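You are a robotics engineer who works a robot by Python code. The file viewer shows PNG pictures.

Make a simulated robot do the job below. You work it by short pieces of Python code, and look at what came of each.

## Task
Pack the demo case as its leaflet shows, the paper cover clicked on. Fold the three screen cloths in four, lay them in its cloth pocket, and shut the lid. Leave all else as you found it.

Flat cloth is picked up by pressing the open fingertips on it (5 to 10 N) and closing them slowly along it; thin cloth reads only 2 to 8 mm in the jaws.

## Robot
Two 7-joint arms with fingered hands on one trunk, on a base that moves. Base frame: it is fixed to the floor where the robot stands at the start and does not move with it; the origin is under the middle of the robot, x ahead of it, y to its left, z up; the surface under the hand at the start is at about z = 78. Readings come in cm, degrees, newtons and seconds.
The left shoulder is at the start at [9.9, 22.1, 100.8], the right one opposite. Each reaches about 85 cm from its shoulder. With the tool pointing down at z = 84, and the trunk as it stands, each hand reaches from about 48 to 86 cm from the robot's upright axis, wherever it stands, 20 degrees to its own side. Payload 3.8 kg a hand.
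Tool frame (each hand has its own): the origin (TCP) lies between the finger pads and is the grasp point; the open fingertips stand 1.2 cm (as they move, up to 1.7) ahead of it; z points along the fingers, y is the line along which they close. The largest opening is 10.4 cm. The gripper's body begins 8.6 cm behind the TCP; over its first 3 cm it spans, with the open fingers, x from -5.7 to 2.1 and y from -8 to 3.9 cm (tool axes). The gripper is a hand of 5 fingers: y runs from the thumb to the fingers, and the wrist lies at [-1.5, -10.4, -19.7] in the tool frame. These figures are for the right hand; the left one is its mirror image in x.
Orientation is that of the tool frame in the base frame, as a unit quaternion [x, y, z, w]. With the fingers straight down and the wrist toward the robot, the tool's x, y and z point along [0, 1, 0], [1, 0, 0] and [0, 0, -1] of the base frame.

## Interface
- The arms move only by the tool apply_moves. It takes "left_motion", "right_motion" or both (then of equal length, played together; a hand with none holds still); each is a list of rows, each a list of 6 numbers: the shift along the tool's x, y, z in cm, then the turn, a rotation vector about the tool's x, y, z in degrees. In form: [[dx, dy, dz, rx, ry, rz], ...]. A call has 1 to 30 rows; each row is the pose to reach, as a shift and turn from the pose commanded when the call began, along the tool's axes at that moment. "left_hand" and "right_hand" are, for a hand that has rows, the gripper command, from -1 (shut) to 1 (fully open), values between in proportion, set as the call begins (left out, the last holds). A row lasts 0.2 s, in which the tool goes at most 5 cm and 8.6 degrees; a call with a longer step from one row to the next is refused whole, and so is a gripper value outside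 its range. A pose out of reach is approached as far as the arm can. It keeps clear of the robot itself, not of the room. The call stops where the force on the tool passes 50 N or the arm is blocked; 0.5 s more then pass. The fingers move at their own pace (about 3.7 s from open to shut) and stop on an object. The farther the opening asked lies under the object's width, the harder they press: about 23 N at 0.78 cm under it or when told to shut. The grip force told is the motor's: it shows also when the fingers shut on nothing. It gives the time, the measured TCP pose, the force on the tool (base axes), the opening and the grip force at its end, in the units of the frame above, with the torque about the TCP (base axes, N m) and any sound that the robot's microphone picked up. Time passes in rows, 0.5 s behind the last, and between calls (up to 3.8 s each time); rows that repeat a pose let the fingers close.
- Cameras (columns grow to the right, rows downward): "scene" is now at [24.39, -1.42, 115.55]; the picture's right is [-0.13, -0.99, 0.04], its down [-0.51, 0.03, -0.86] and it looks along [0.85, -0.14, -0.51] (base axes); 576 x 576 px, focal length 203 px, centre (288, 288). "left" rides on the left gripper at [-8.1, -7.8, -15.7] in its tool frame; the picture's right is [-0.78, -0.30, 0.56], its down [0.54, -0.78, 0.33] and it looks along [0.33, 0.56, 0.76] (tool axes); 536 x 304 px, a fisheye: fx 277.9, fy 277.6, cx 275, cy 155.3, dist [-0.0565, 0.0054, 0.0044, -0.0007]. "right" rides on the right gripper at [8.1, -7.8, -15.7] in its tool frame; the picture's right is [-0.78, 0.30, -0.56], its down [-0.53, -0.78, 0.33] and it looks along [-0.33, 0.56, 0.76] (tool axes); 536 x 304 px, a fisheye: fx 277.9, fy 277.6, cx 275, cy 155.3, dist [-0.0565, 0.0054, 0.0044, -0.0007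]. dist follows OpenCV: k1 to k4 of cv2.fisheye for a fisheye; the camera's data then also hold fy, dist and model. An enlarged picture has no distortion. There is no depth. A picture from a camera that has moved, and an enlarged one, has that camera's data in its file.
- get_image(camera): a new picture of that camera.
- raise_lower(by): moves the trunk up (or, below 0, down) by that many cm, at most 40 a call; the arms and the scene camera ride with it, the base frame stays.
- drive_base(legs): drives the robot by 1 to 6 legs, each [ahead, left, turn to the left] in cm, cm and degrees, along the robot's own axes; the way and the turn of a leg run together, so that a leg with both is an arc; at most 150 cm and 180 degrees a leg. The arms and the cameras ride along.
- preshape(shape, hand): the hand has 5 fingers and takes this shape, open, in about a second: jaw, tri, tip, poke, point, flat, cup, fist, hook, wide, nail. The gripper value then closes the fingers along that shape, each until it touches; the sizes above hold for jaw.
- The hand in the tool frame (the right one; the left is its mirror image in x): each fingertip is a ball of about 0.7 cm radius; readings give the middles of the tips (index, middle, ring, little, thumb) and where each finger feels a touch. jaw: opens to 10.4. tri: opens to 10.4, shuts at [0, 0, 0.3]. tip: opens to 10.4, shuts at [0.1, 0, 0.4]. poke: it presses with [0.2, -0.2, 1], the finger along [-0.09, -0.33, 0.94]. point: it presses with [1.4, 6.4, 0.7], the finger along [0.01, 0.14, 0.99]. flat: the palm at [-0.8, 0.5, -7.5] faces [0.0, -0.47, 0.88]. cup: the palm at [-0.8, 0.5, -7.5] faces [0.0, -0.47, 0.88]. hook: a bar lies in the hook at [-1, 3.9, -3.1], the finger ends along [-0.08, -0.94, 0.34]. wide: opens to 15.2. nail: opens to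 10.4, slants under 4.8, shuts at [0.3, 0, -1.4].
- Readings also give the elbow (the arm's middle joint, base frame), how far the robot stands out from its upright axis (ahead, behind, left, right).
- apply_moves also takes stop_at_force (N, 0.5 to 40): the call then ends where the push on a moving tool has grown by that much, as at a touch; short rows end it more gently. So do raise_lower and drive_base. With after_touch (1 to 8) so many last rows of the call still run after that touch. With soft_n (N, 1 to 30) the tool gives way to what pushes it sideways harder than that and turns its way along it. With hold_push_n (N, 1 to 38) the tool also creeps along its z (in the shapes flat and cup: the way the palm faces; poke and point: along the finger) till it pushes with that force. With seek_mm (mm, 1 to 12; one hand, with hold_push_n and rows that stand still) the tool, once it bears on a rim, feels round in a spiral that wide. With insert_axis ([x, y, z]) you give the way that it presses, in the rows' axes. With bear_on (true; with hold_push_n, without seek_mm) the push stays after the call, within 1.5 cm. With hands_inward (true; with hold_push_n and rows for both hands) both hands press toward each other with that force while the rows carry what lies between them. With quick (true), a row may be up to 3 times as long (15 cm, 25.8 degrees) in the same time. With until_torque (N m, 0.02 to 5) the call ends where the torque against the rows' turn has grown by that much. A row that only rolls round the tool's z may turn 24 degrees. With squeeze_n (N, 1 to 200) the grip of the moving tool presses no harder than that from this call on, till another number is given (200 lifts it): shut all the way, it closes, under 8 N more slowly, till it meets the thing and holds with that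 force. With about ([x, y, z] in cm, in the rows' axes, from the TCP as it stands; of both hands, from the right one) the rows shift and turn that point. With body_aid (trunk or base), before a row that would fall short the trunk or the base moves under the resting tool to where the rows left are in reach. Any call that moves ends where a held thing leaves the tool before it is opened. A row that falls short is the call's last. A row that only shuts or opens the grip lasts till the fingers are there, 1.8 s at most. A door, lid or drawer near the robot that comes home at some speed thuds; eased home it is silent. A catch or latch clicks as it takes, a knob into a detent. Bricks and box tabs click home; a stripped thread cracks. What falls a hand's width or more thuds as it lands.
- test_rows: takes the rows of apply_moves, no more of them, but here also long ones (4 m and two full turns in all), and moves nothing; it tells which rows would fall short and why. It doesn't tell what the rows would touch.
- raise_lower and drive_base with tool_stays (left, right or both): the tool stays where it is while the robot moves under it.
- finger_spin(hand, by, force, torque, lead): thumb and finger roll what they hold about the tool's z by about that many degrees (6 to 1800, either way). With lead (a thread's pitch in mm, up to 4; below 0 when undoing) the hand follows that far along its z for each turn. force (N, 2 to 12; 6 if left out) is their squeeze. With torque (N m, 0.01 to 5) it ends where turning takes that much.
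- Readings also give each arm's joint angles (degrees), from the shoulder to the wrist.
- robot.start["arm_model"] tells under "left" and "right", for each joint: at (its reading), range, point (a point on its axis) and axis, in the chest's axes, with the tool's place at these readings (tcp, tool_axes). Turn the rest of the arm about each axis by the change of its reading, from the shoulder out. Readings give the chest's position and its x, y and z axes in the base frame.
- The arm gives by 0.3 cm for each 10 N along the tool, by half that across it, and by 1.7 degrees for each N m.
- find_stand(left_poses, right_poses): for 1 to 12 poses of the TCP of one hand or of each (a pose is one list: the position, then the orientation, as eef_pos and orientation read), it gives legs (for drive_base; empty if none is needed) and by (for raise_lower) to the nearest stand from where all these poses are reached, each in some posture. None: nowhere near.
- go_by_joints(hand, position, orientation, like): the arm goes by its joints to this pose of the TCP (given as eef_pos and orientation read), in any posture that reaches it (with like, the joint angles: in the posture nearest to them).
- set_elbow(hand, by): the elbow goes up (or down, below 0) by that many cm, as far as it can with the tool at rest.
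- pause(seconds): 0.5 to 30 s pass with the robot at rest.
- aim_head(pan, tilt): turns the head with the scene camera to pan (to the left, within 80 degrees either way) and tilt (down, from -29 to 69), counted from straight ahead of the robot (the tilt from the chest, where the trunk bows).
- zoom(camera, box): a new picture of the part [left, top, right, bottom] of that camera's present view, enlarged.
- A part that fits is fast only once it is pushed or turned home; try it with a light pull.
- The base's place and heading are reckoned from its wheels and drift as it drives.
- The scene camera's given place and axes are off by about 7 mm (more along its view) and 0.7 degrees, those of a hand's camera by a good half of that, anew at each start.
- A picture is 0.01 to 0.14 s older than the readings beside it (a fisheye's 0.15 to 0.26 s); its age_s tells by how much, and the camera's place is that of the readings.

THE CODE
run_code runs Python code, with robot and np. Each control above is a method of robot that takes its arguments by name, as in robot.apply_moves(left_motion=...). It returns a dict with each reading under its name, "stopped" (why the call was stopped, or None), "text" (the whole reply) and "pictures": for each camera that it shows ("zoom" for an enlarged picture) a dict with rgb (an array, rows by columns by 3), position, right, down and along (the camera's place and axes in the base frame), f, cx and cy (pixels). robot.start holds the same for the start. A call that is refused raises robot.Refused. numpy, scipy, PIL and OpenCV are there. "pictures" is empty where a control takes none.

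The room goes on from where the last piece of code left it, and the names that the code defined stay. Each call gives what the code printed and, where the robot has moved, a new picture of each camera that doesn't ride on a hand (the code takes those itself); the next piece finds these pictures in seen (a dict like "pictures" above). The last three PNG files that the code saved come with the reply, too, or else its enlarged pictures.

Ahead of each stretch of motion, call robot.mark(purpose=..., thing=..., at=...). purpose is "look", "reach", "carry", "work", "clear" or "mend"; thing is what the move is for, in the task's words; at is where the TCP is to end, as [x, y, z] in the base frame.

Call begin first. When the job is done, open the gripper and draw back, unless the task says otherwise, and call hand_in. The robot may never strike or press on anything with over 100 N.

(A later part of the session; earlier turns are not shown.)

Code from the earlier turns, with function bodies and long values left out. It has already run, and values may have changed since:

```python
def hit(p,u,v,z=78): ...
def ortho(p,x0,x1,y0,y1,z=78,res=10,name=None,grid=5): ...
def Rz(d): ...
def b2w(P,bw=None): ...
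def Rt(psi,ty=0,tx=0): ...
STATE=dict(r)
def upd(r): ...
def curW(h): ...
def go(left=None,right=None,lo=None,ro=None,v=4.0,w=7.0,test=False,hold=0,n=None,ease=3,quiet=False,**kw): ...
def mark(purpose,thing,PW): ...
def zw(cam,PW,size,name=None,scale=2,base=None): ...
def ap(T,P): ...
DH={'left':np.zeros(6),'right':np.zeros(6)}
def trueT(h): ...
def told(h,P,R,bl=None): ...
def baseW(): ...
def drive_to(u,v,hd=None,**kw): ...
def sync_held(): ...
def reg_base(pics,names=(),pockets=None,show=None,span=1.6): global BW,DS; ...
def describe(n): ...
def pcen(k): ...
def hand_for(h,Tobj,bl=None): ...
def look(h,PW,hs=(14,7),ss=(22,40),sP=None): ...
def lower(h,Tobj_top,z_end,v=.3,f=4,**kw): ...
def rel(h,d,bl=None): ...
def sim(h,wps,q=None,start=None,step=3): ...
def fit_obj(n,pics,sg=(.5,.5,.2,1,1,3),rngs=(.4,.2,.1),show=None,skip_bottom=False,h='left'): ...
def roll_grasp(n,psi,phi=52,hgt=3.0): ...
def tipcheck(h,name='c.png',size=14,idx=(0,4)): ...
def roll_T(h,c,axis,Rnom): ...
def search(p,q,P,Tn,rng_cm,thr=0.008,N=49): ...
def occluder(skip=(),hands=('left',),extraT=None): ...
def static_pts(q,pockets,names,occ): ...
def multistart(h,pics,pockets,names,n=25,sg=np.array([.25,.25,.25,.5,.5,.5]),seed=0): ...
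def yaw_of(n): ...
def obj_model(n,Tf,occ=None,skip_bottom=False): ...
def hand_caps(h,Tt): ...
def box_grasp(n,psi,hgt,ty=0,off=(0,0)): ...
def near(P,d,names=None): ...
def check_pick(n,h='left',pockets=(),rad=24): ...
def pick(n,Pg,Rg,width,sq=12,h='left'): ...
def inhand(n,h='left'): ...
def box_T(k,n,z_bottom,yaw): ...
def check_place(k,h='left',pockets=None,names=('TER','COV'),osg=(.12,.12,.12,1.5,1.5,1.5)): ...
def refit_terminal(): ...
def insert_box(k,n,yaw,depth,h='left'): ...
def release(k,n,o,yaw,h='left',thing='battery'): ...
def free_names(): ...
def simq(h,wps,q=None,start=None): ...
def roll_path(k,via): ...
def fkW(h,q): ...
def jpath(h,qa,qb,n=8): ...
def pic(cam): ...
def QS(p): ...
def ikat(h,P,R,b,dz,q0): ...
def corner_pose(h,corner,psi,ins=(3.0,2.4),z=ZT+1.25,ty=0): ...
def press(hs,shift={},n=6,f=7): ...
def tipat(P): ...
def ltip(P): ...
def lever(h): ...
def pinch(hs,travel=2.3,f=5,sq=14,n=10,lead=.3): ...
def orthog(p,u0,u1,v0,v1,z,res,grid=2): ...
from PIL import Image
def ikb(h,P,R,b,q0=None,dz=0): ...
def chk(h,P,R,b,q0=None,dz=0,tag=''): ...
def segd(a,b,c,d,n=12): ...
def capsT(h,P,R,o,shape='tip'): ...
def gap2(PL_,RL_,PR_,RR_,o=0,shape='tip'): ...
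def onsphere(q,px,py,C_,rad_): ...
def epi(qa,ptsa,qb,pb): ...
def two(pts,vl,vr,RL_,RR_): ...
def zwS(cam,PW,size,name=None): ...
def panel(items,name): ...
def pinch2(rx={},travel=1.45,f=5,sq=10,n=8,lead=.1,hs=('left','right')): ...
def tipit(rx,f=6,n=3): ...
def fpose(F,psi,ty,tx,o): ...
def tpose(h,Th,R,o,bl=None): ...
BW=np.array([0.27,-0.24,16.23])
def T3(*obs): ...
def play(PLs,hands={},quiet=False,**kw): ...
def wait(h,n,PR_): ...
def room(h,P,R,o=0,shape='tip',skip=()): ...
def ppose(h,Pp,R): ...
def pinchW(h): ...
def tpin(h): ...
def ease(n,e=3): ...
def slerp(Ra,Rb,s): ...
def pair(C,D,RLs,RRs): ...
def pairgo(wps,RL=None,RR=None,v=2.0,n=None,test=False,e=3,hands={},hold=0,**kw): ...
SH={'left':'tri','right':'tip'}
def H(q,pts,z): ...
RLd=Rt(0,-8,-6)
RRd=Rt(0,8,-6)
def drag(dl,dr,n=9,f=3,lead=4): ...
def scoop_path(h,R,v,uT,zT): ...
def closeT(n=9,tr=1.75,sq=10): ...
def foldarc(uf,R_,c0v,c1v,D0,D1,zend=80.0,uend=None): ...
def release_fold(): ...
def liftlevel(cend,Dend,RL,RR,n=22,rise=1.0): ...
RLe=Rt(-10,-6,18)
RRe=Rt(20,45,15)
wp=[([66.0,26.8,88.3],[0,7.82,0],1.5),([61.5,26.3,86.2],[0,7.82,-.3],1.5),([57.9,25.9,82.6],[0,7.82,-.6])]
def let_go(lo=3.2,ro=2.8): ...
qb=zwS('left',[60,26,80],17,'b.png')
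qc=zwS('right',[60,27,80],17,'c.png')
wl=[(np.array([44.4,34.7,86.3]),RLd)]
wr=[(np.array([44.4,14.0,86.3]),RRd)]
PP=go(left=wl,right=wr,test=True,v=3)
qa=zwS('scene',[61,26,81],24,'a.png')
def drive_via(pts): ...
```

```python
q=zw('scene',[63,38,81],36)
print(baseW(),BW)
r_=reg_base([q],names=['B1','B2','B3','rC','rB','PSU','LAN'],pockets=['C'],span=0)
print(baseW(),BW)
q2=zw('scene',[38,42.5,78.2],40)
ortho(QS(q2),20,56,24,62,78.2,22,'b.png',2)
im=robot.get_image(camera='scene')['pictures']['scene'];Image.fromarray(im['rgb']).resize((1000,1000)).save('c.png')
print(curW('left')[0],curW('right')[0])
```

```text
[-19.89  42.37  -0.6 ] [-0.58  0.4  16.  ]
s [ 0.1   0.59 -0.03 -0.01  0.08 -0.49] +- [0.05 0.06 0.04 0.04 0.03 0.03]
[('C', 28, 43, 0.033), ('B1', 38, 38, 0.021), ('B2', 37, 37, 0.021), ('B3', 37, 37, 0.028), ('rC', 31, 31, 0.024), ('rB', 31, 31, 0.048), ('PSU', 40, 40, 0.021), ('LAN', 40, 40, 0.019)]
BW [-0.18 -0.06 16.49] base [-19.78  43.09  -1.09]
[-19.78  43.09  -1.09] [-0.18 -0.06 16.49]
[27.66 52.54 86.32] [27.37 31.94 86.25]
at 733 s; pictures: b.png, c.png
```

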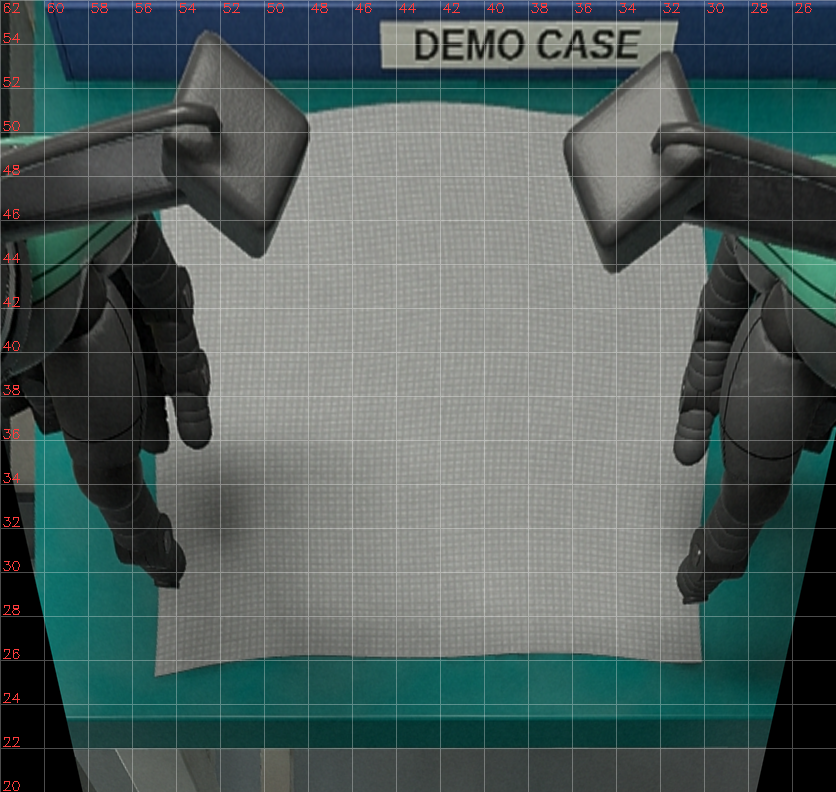

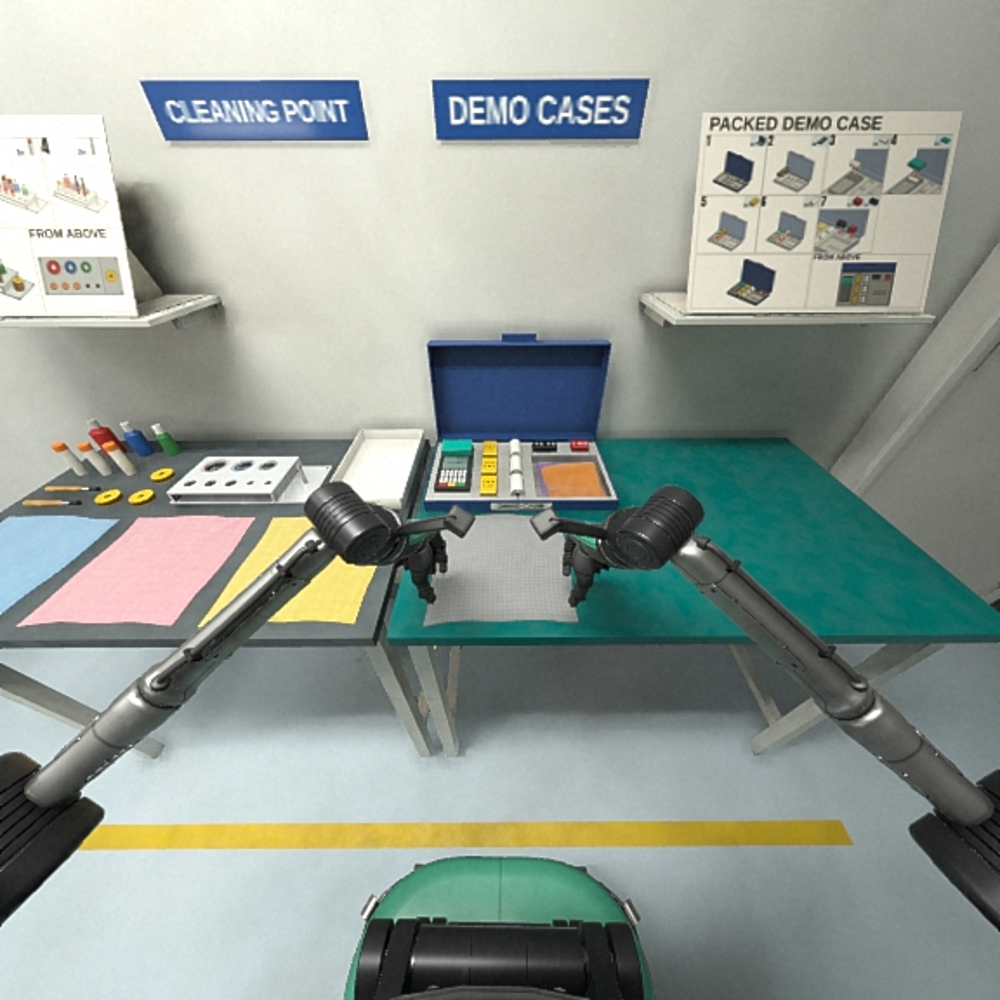

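```python
oL,oR=4.12,3.96
PLd=fpose([30.5,52.7,79.35],0,-8,-6,oL);PRd=fpose([30.4,32.3,79.25],0,8,-6,oR)
print(PLd[0],PRd[0],DH)
mark('reach','grey screen cloth',PRd[0])
r=go(left=[told('left',*PLd)],right=[told('right',*PRd)],v=1.6,w=7)
for h in('left','right'): print(ap(trueT(h),np.array(STATE[h+'_fingertips'])).round(2).tolist())
q2=zw('scene',[38,42.5,78.2],40)
ortho(QS(q2),20,56,24,62,78.2,22,'b.png',2)
```

```text
[27.72 52.8  80.05] [27.7  32.2  79.94] {'left': array([0.1 , 0.05, 0.3 , 0.  , 0.  , 0.  ]), 'right': array([0.1, 0. , 0.3, 0. , 0. , 0. ])}
t 735.1 stopped: None []
  left W [27.51 52.92 79.82] F [-0.1, -0.1, 0.4] T [0.01, 0.02, 0.02] open 4.12 grip 0.0 elbow [-4.35 79.37 93.9 ] q [25.8, 33.1, -38.4, 113.3, 21.5, -78.0, 48.3]
  right W [27.57 32.34 79.68] F [0.0, -0.2, -0.3] T [0.05, -0.03, 0.02] open 3.96 grip 0.0 elbow [-5.    6.46 94.1 ] q [26.8, 33.0, -39.1, 112.3, 22.3, -77.2, 47.2]
[[30.38, 52.08, 79.61], [30.39, 53.81, 79.47], [27.55, 56.13, 85.37], [27.46, 57.47, 85.79], [24.74, 52.97, 80.1]]
[[30.44, 32.46, 79.31], [27.76, 30.75, 84.58], [27.53, 29.2, 85.16], [27.5, 27.94, 85.61], [24.76, 32.39, 79.9]]
at 735 s; pictures: scene, b.png
```

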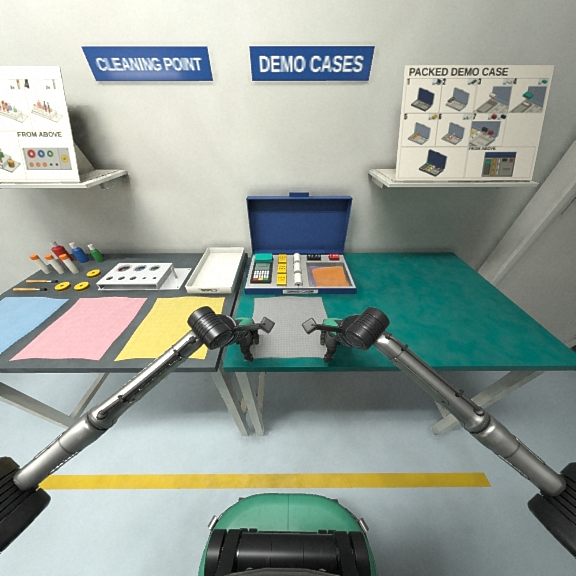

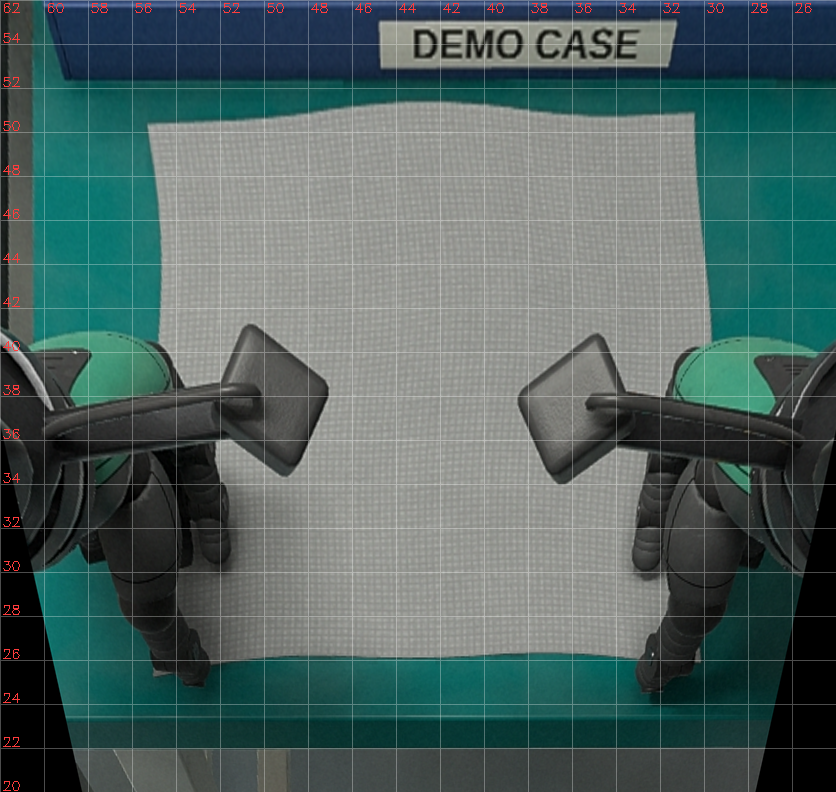

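```python
mark('work','grey screen cloth',curW('right')[0]+[-5.3,0,-.4])
r=drag([-5.6,0,0],[-5.3,0,0])
for h in('left','right'): print(ap(trueT(h),np.array(STATE[h+'_fingertips'])).round(2).tolist())
q2=zw('scene',[33,42.5,78.2],40)
ortho(QS(q2),16,52,24,62,78.2,22,'b.png',2);
```

```text
t 738.2 stopped: None [('left_touch', [None, [1.33, 2.75, 1.2], None, None, None])]
  left W [21.98 52.9  79.58] F [1.5, 0.8, 3.9] T [0.09, -0.12, 0.03] open 4.3 grip 0.0 elbow [-8.04 81.39 93.8 ] q [17.6, 37.5, -38.4, 124.0, 17.4, -79.0, 53.0]
  right W [22.24 32.43 79.36] F [1.4, 1.1, 3.2] T [0.07, -0.12, 0.04] open 4.22 grip 0.1 elbow [-8.57  4.59 93.89] q [18.8, 37.4, -39.1, 122.7, 18.4, -77.9, 51.7]
[[24.85, 52.06, 79.38], [24.93, 53.81, 79.12], [21.99, 56.11, 85.13], [21.89, 57.46, 85.54], [19.21, 52.95, 79.85]]
[[25.07, 32.51, 78.96], [22.4, 30.86, 84.27], [22.17, 29.31, 84.85], [22.14, 28.05, 85.3], [19.43, 32.48, 79.56]]
at 738 s; pictures: scene, b.png
```

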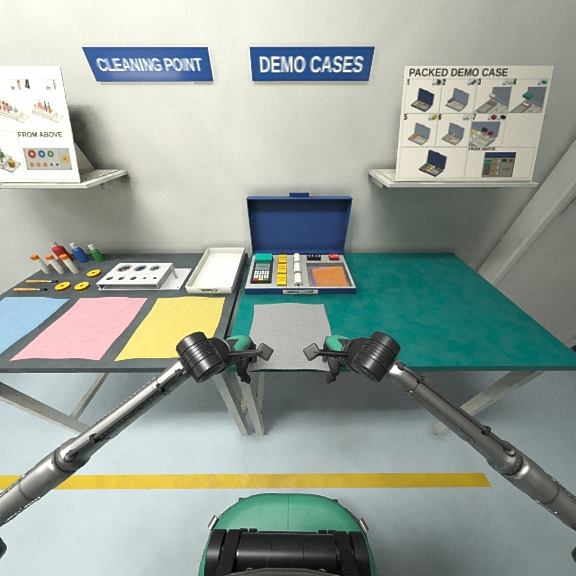

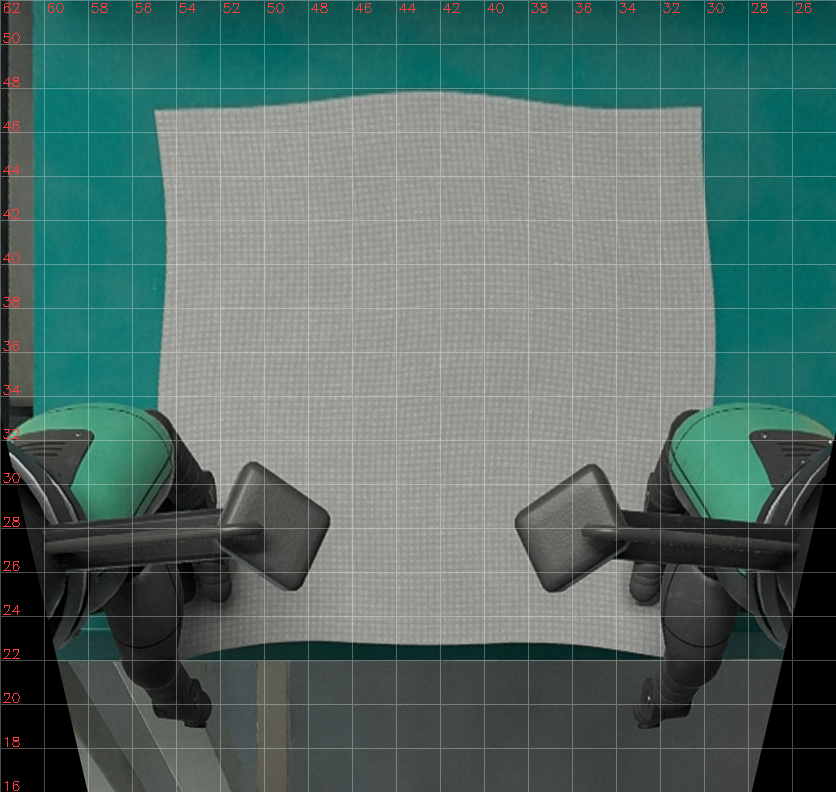

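```python
mark('work','grey screen cloth',curW('right')[0]+[0,0,0])
W_={}
for h in('left','right'):
    p,R=curW(h);W_[h]=[(p+[0.2,0,.9],R,.4),(p+[2.6,0,.95],R,.4),(p+[2.9,0,.25],R)]
r=go(left=W_['left'],right=W_['right'],v=1.1,ease=2)
r=drag([-2.95,0,0],[-2.85,0,0],n=6,f=3,lead=4)
for h in('left','right'): print(ap(trueT(h),np.array(STATE[h+'_fingertips'])).round(2).tolist())
q2=zw('scene',[33,42.5,78.2],40)
ortho(QS(q2),16,52,24,62,78.2,22,'b.png',2);
```

```text
t 739.6 stopped: None []
  left W [24.83 52.84 79.59] F [-0.3, -0.3, 0.3] T [0.03, -0.03, 0.03] open 4.26 grip 0.0 elbow [-6.21 80.21 93.69] q [21.7, 34.8, -38.1, 118.4, 19.6, -78.7, 50.2]
  right W [25.04 32.4  79.39] F [0.1, 0.1, -0.1] T [0.0, 0.0, 0.01] open 4.16 grip 0.0 elbow [-6.68  5.7  93.8 ] q [22.8, 34.8, -38.8, 117.1, 20.5, -77.8, 49.0]
t 742.1 stopped: None [('left_touch', [None, [1.25, 2.61, 1.19], None, None, None])]
  left W [21.84 52.86 79.56] F [0.8, -0.2, 1.5] T [0.06, -0.01, 0.02] open 4.2 grip 0.1 elbow [-8.18 81.33 93.7 ] q [17.3, 37.3, -38.1, 124.2, 17.4, -79.4, 52.7]
  right W [22.25 32.4  79.34] F [1.0, 0.5, 1.3] T [0.04, -0.05, 0.02] open 4.08 grip 0.1 elbow [-8.65  4.72 93.82] q [18.6, 37.2, -38.7, 122.6, 18.4, -78.1, 51.3]
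[[24.71, 52.02, 79.35], [24.61, 53.76, 79.1], [21.88, 56.06, 85.11], [21.79, 57.41, 85.53], [19.07, 52.9, 79.84]]
[[24.85, 32.48, 78.94], [22.41, 30.82, 84.25], [22.18, 29.27, 84.83], [22.15, 28.01, 85.28], [19.44, 32.45, 79.55]]
at 743 s; pictures: scene, b.png
```

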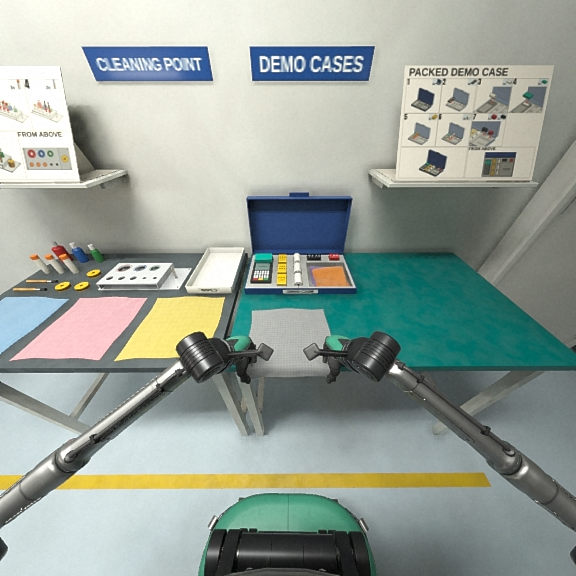

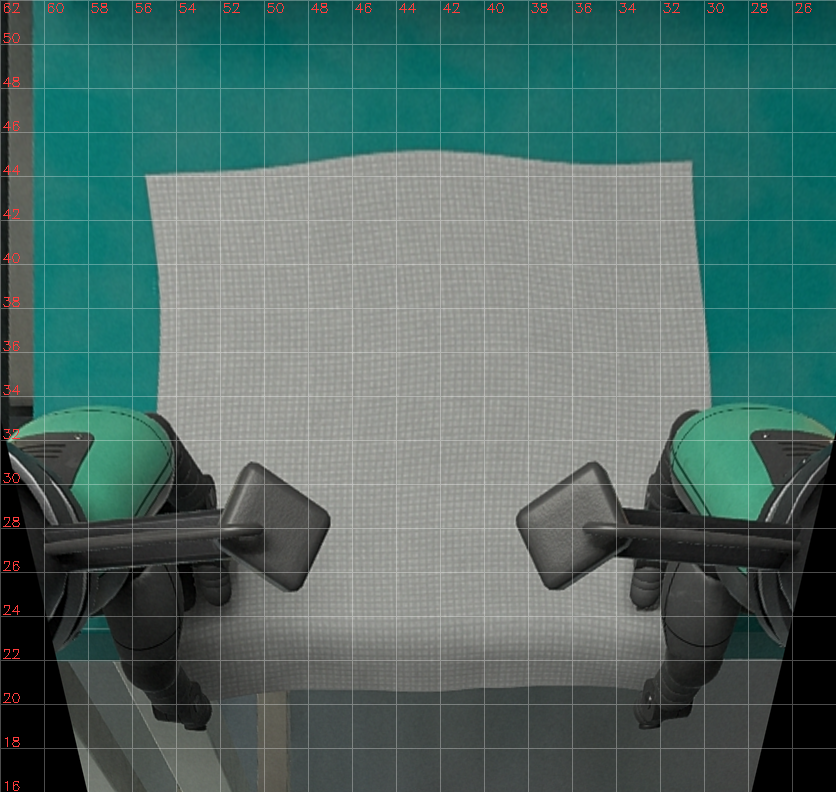

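```python
qL=zwS('left',[21.5,52,77],12,'a.png');qR=zwS('right',[21.5,33,77],12,'b.png');qS=zw('scene',[22,42.5,77],32,'c.png')
print(qL['rgb'].shape,qS['rgb'].shape)
```

```text
(536, 536, 3) (576, 576, 3)
at 743 s; pictures: a.png, b.png, c.png
```

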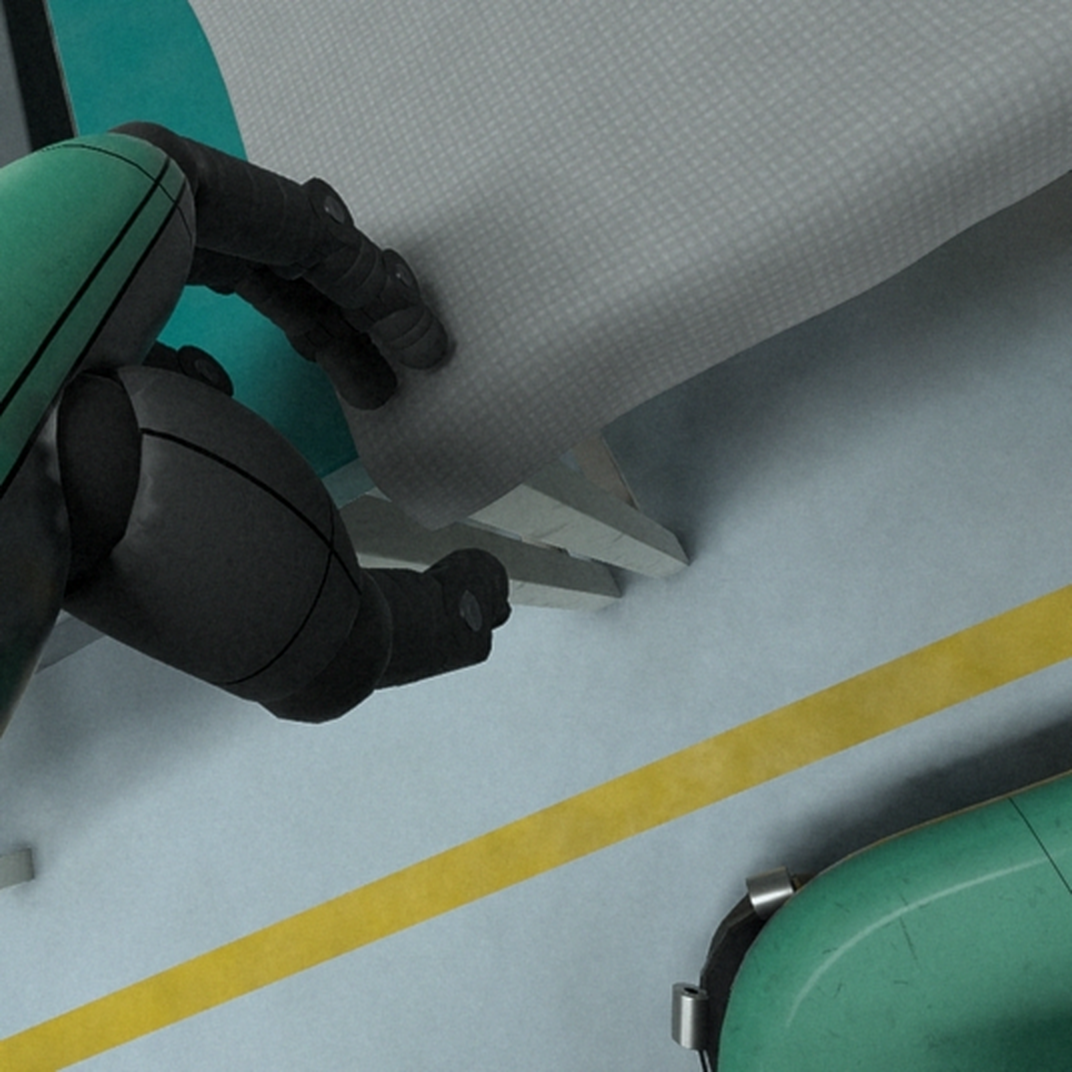

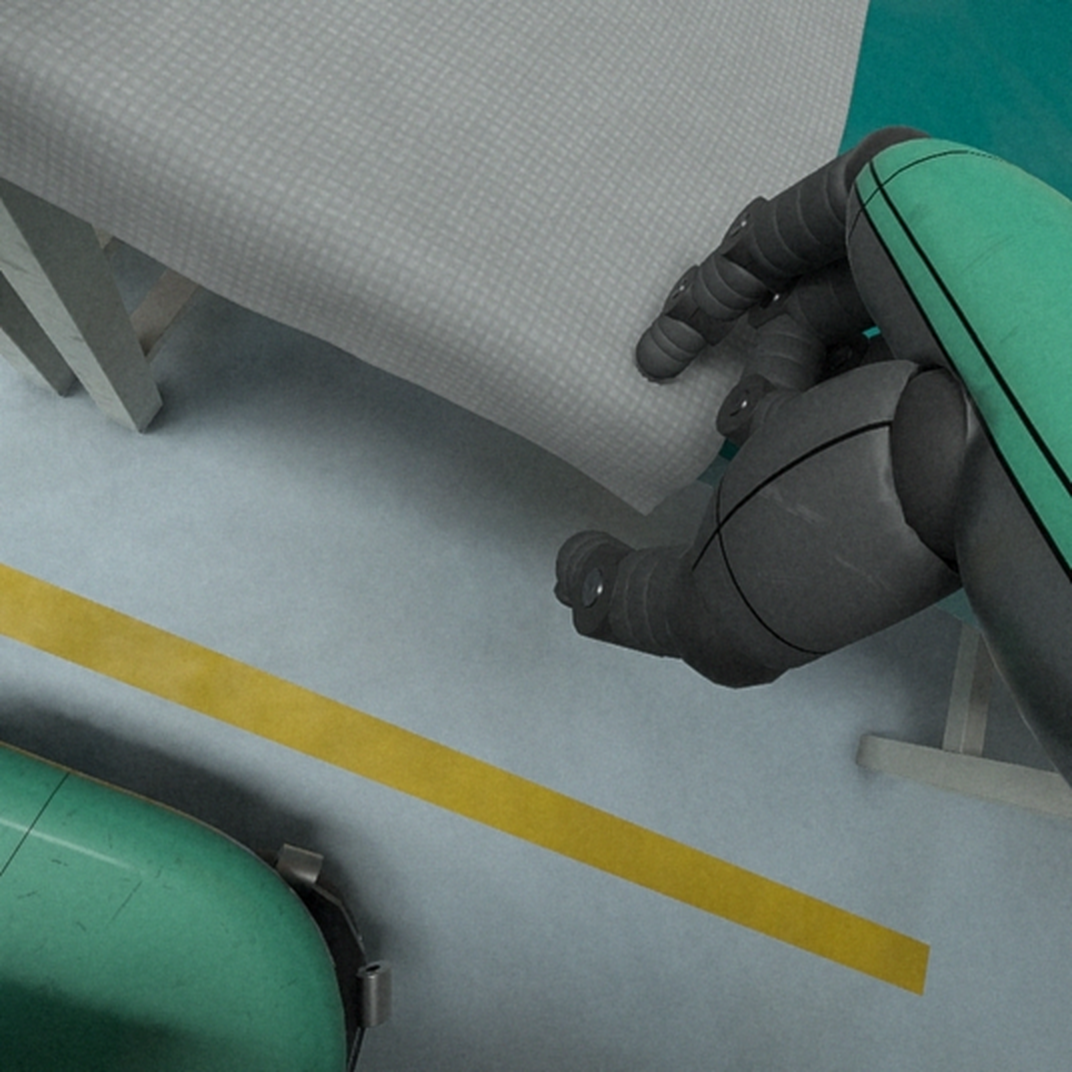

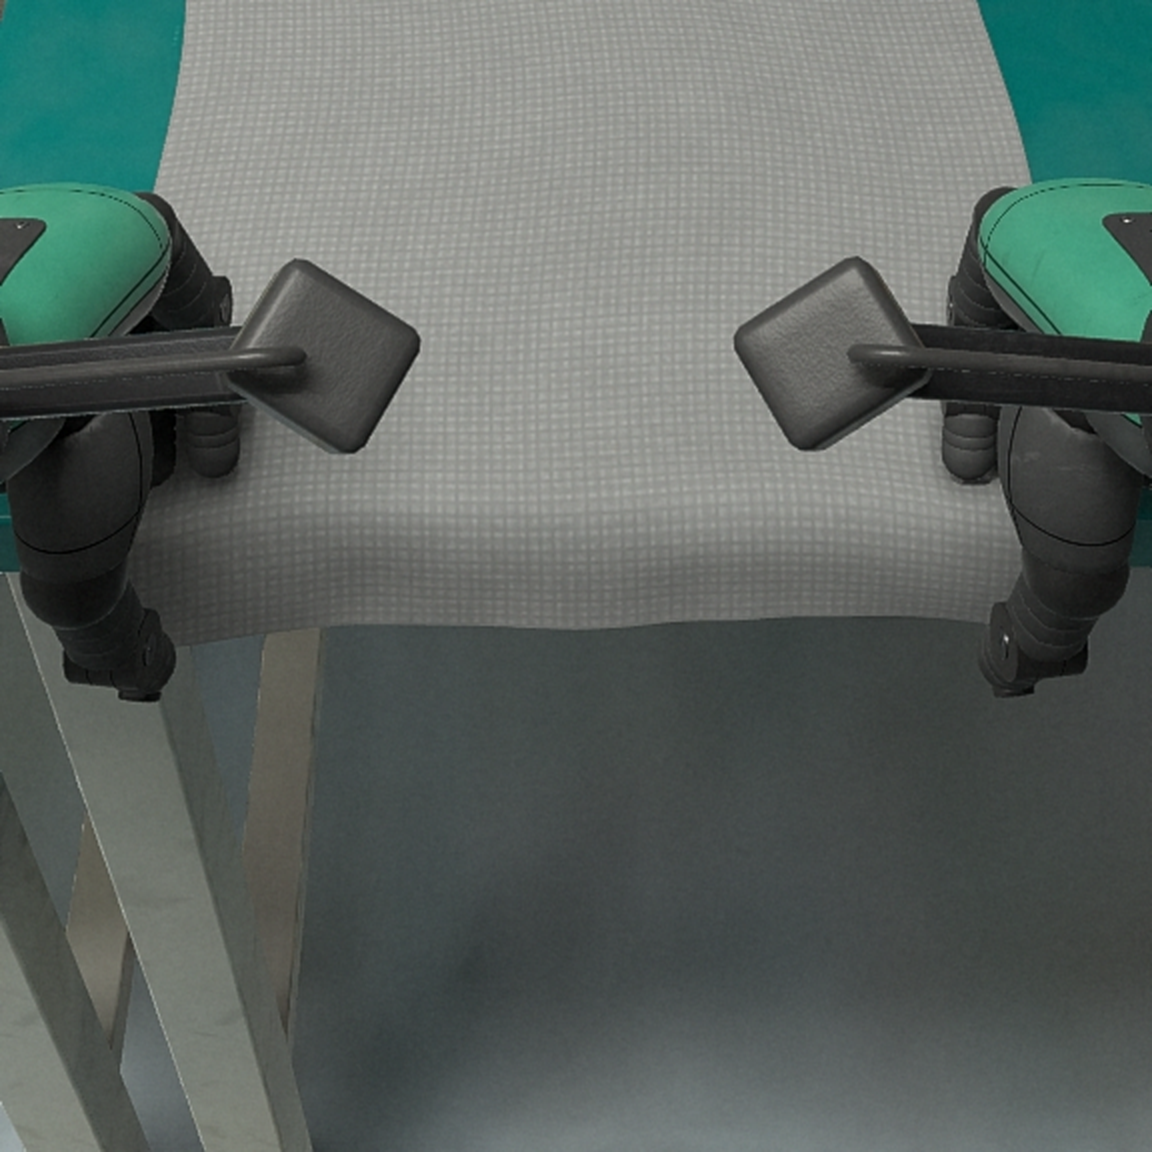

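```python
qRL=zwS('right',[21,53,76.5],10,'a.png');qLR=zwS('left',[21,32,76.5],10,'b.png')
for z in(75,75.5,76,76.5,77):
    print(z,b2w(hit(qL,435/2,530/2,z)).round(2),b2w(hit(qR,646/2,516/2,z)).round(2))
print(getattr(epi,'off',None))
for pt in[(180,646),(330,627),(580,629),(900,617),(985,623)]:
    for nm,qa,pts in(('L',qL,[(435,530),(520,485),(620,416),(880,283),(1072,170)]),('R',qR,[(646,516),(530,440),(320,338),(100,228),(0,175)])):
        e=epi(qa,pts,qS,pt);print(pt,nm,round(e[0],2),b2w(e[1]).round(2),e[2])
```

```text
75 [21.57 54.48 75.  ] [21.89 30.22 75.  ]
75.5 [21.44 54.31 75.5 ] [21.75 30.41 75.5 ]
76 [21.31 54.14 76.  ] [21.62 30.6  76.  ]
76.5 [21.17 53.97 76.5 ] [21.48 30.78 76.5 ]
77 [21.04 53.8  77.  ] [21.35 30.97 77.  ]
0
(180, 646) L 0.05 [22.06 53.08 73.27] [494.5 498.5]
(180, 646) R 2.04 [26.5  54.47 61.92] [  0. 175.]
(330, 627) L 0.02 [22.31 49.08 73.74] [610.  422.9]
(330, 627) R 0.23 [22.86 49.16 72.38] [  0. 175.]
(580, 629) L 0.02 [22.44 42.38 73.22] [841.   302.95]
(580, 629) R 0.07 [22.65 42.41 72.82] [243.  299.5]
(900, 617) L 1.14 [24.99 33.09 67.26] [1072.  170.]
(900, 617) R 0.02 [22.95 33.62 72.61] [530. 440.]
(985, 623) L 2.29 [27.39 29.67 60.73] [1072.  170.]
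(985, 623) R 0.02 [22.66 31.36 72.83] [593.8 481.8]
at 743 s; pictures: a.png, b.png
```

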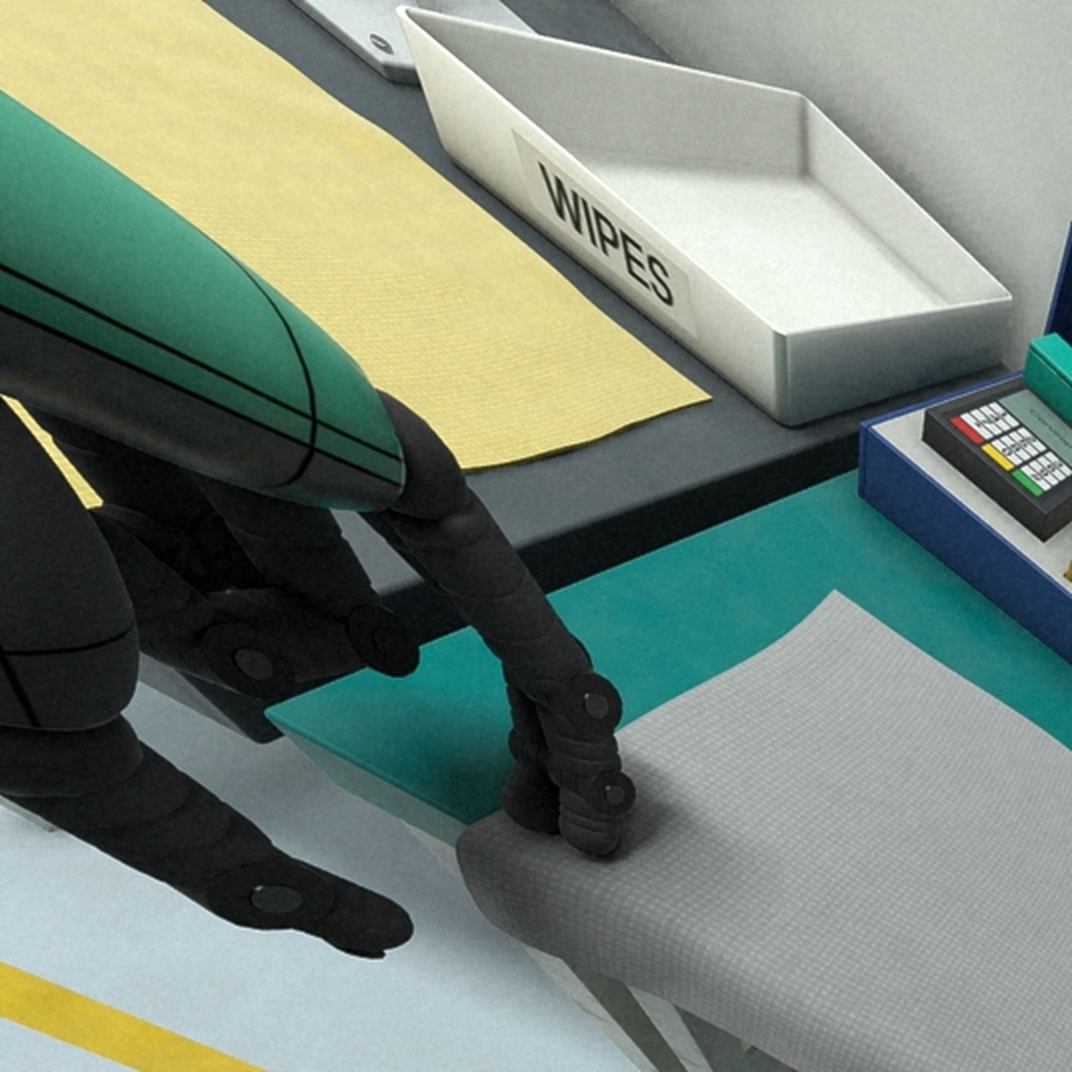

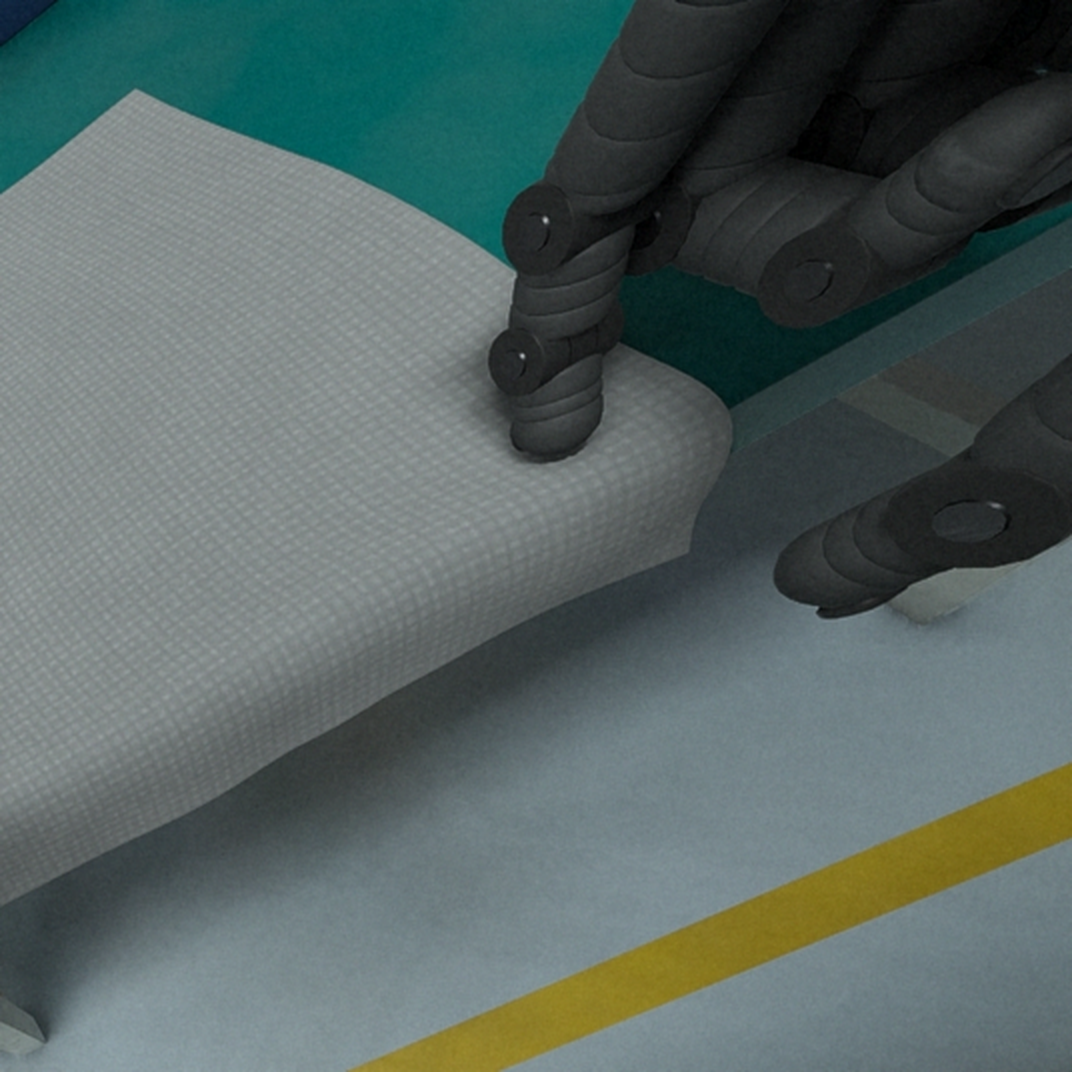

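```python
T3((qR,646,516),(qLR,689,553))
for p in[(470,893),(495,922),(520,940)]: T3((qL,435,530),(qRL,*p))
# check with fingertip: right index nail joint
e=epi(qLR,[(689,553),(560,605),(430,672),(290,752),(210,800),(0,905)],qR,(530,440));print(e[0],b2w(e[1]))
e=epi(qLR,[(689,553),(560,605),(430,672),(290,752),(210,800),(0,905)],qR,(590,478));print(e[0],b2w(e[1]))
e=epi(qRL,[(470,893),(520,940),(640,988),(760,1045)],qL,(520,485));print(e[0],b2w(e[1]),e[2])
e=epi(qRL,[(470,893),(520,940),(640,988),(760,1045)],qL,(620,416));print(e[0],b2w(e[1]),e[2])
Q=QS(qS)
for pt in[(180,646),(330,627),(580,629),(900,617),(985,623)]:
    print(pt,[hit(Q,pt[0]/2,pt[1]/2,z).round(2).tolist() for z in(74.5,75.5,76.5)])
```

```text
[21.53 30.71 76.29] [0.01 0.01]
[21.35 53.85 76.9 ] [0.28 0.28]
[21.84 54.77 74.18] [0.05 0.05]
[22.46 55.68 71.47] [0.05 0.05]
0.0014525217204278775 [29.69 29.03 49.13]
0.001628789550278764 [21.71 32.53 76.43]
0.0014838818182602849 [20.74 51.12 78.21] [517.5  937.65]
0.0005833392853855173 [22.04 48.69 74.84] [664.  999.4]
(180, 646) [[21.87, 52.99, 74.5], [21.39, 52.81, 75.5], [20.92, 52.63, 76.5]]
(330, 627) [[22.36, 49.17, 74.5], [21.87, 49.06, 75.5], [21.39, 48.94, 76.5]]
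(580, 629) [[22.29, 42.69, 74.5], [21.81, 42.7, 75.5], [21.33, 42.7, 76.5]]
(900, 617) [[22.59, 34.37, 74.5], [22.11, 34.52, 75.5], [21.62, 34.68, 76.5]]
(985, 623) [[22.43, 32.18, 74.5], [21.95, 32.38, 75.5], [21.46, 32.57, 76.5]]
at 743 s; pictures: none, as the robot has not moved
```

```python
RLs=Rt(-4,-8,52);RRs=Rt(4,8,52);o=5.0
def sp1(h,R,v,z0,u1):
    p,R0=curW(h)
    return [(p+[-.2,0,.7],R0,.4),tpose(h,[19.2,v,z0+.15],R,o,.6),tpose(h,[u1,v,z0],R,o)]
WL=sp1('left',RLs,52.7,74.25,22.2);WR=sp1('right',RRs,32.5,74.55,22.2)
PL=go(left=WL,right=WR,v=1.3,w=7,test=True)
for h in PL:
    P,R=PL[h]
    print(h,[ (np.round(p+DH[h][:3]+R_@np.array([0,o/2+.78,.41]),1)[[0,2]].tolist(),np.round(p+DH[h][:3]+R_@np.array([0,-o/2-.8,.3]),1)[[0,2]].tolist()) for p,R_ in zip(P,R)])
    print([room(h,p+DH[h][:3],R_,o,SH[h]) for p,R_ in zip(P[-5:],R[-5:])])
    chk(h,P[-1],R[-1],baseW()[:2])
```

```text
13 rows: every row is in reach
left 
left [([25.0, 79.5], [18.5, 80.3]), ([25.0, 79.8], [18.4, 80.1]), ([24.9, 79.8], [18.3, 79.3]), ([24.8, 79.8], [18.3, 78.5]), ([24.7, 79.8], [18.4, 77.8]), ([24.5, 79.7], [18.5, 77.1]), ([24.3, 79.7], [18.6, 76.3]), ([24.0, 79.7], [18.8, 75.6]), ([23.7, 79.6], [19.0, 75.0]), ([23.9, 79.4], [19.7, 74.4]), ([25.1, 79.4], [21.0, 74.3]), ([26.0, 79.3], [21.8, 74.3]), ([26.4, 79.3], [22.2, 74.3])]
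[(0.5, 9, [23.8, 54.0, 78.1]), (0.4, 9, [24.0, 54.0, 78.1]), (0.3, 9, [25.2, 54.0, 78.1]), (0.2, 9, [26.0, 54.0, 78.1]), (0.2, 9, [26.5, 54.0, 78.1])]
 l [23.9 52.9 76.7] [ -3.  36. -49. 107. -87. -50. 118.] err 0.01 m 37 elb [-17.  80.  92.] wr [ 2. 56. 80.] d 42
right [([25.5, 79.3], [18.9, 80.1]), ([25.3, 79.6], [18.8, 79.9]), ([25.2, 79.7], [18.7, 79.2]), ([25.1, 79.7], [18.6, 78.5]), ([24.9, 79.8], [18.6, 77.8]), ([24.7, 79.8], [18.7, 77.1]), ([24.4, 79.8], [18.8, 76.5]), ([24.1, 79.8], [18.9, 75.8]), ([23.8, 79.8], [19.1, 75.2]), ([23.9, 79.7], [19.7, 74.7]), ([25.1, 79.7], [21.0, 74.6]), ([26.0, 79.6], [21.8, 74.6]), ([26.4, 79.6], [22.2, 74.6])]
[(0.9, 7, [23.8, 32.2, 78.1]), (0.8, 7, [23.8, 32.2, 78.1]), (0.7, 12, [20.0, 29.2, 78.1]), (0.6, 12, [20.8, 29.2, 78.1]), (0.6, 12, [21.2, 29.2, 78.1])]
 r [23.9 32.2 77. ] [ -3.  36. -48. 108. -87. -48. 119.] err 0.01 m 36 elb [-18.   6.  92.] wr [ 2. 29. 81.] d 41
at 743 s; pictures: scene
```

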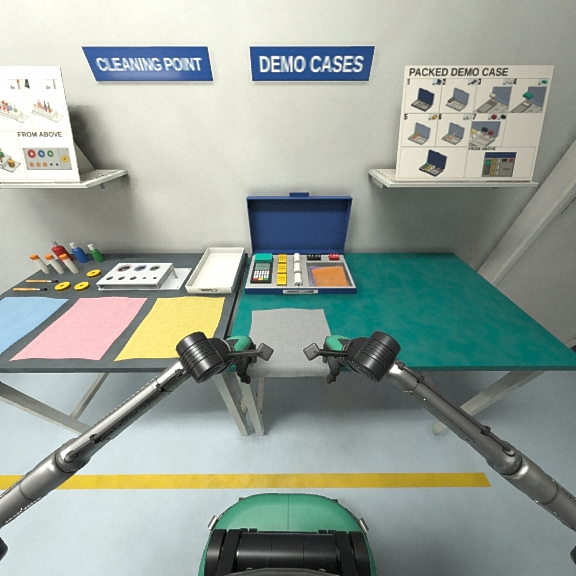

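```python
o=5.3
WL=sp1('left',RLs,52.7,74.25,22.2);WR=sp1('right',RRs,32.5,74.5,22.2)
mark('reach','grey screen cloth',WR[-1][0])
r=go(left=WL,right=WR,lo=o,ro=o,v=1.3,w=7,squeeze_n=200)
for h in('left','right'): print(ap(trueT(h),np.array(STATE[h+'_fingertips'])).round(2).tolist())
qL=zwS('left',[22,52.5,76.5],10,'a.png');qR=zwS('right',[22,32.5,76.5],10,'b.png');qS=zw('scene',[22,42.5,77],32,'c.png')
```

```text
t 745.6 stopped: None []
  left W [23.94 52.85 76.76] F [-0.9, 0.0, 0.4] T [-0.02, 0.04, 0.0] open 5.24 grip 0.0 elbow [-19.34  78.8   91.49] q [-7.8, 31.5, -42.2, 107.5, -90.9, -44.8, 118.1]
  right W [23.95 32.28 76.99] F [-0.1, 0.2, -0.4] T [0.05, -0.1, 0.01] open 5.12 grip 0.0 elbow [-20.73   7.57  91.51] q [-8.9, 31.0, -39.9, 108.1, -91.8, -41.5, 117.8]
[[26.31, 52.28, 79.46], [26.58, 53.89, 79.31], [19.45, 56.03, 79.63], [18.99, 57.37, 79.68], [22.03, 52.66, 74.16]]
[[26.42, 32.16, 79.56], [20.16, 30.72, 79.77], [19.47, 29.2, 79.8], [19.02, 27.94, 79.93], [22.16, 32.5, 74.49]]
at 746 s; pictures: scene, a.png, b.png, c.png
```

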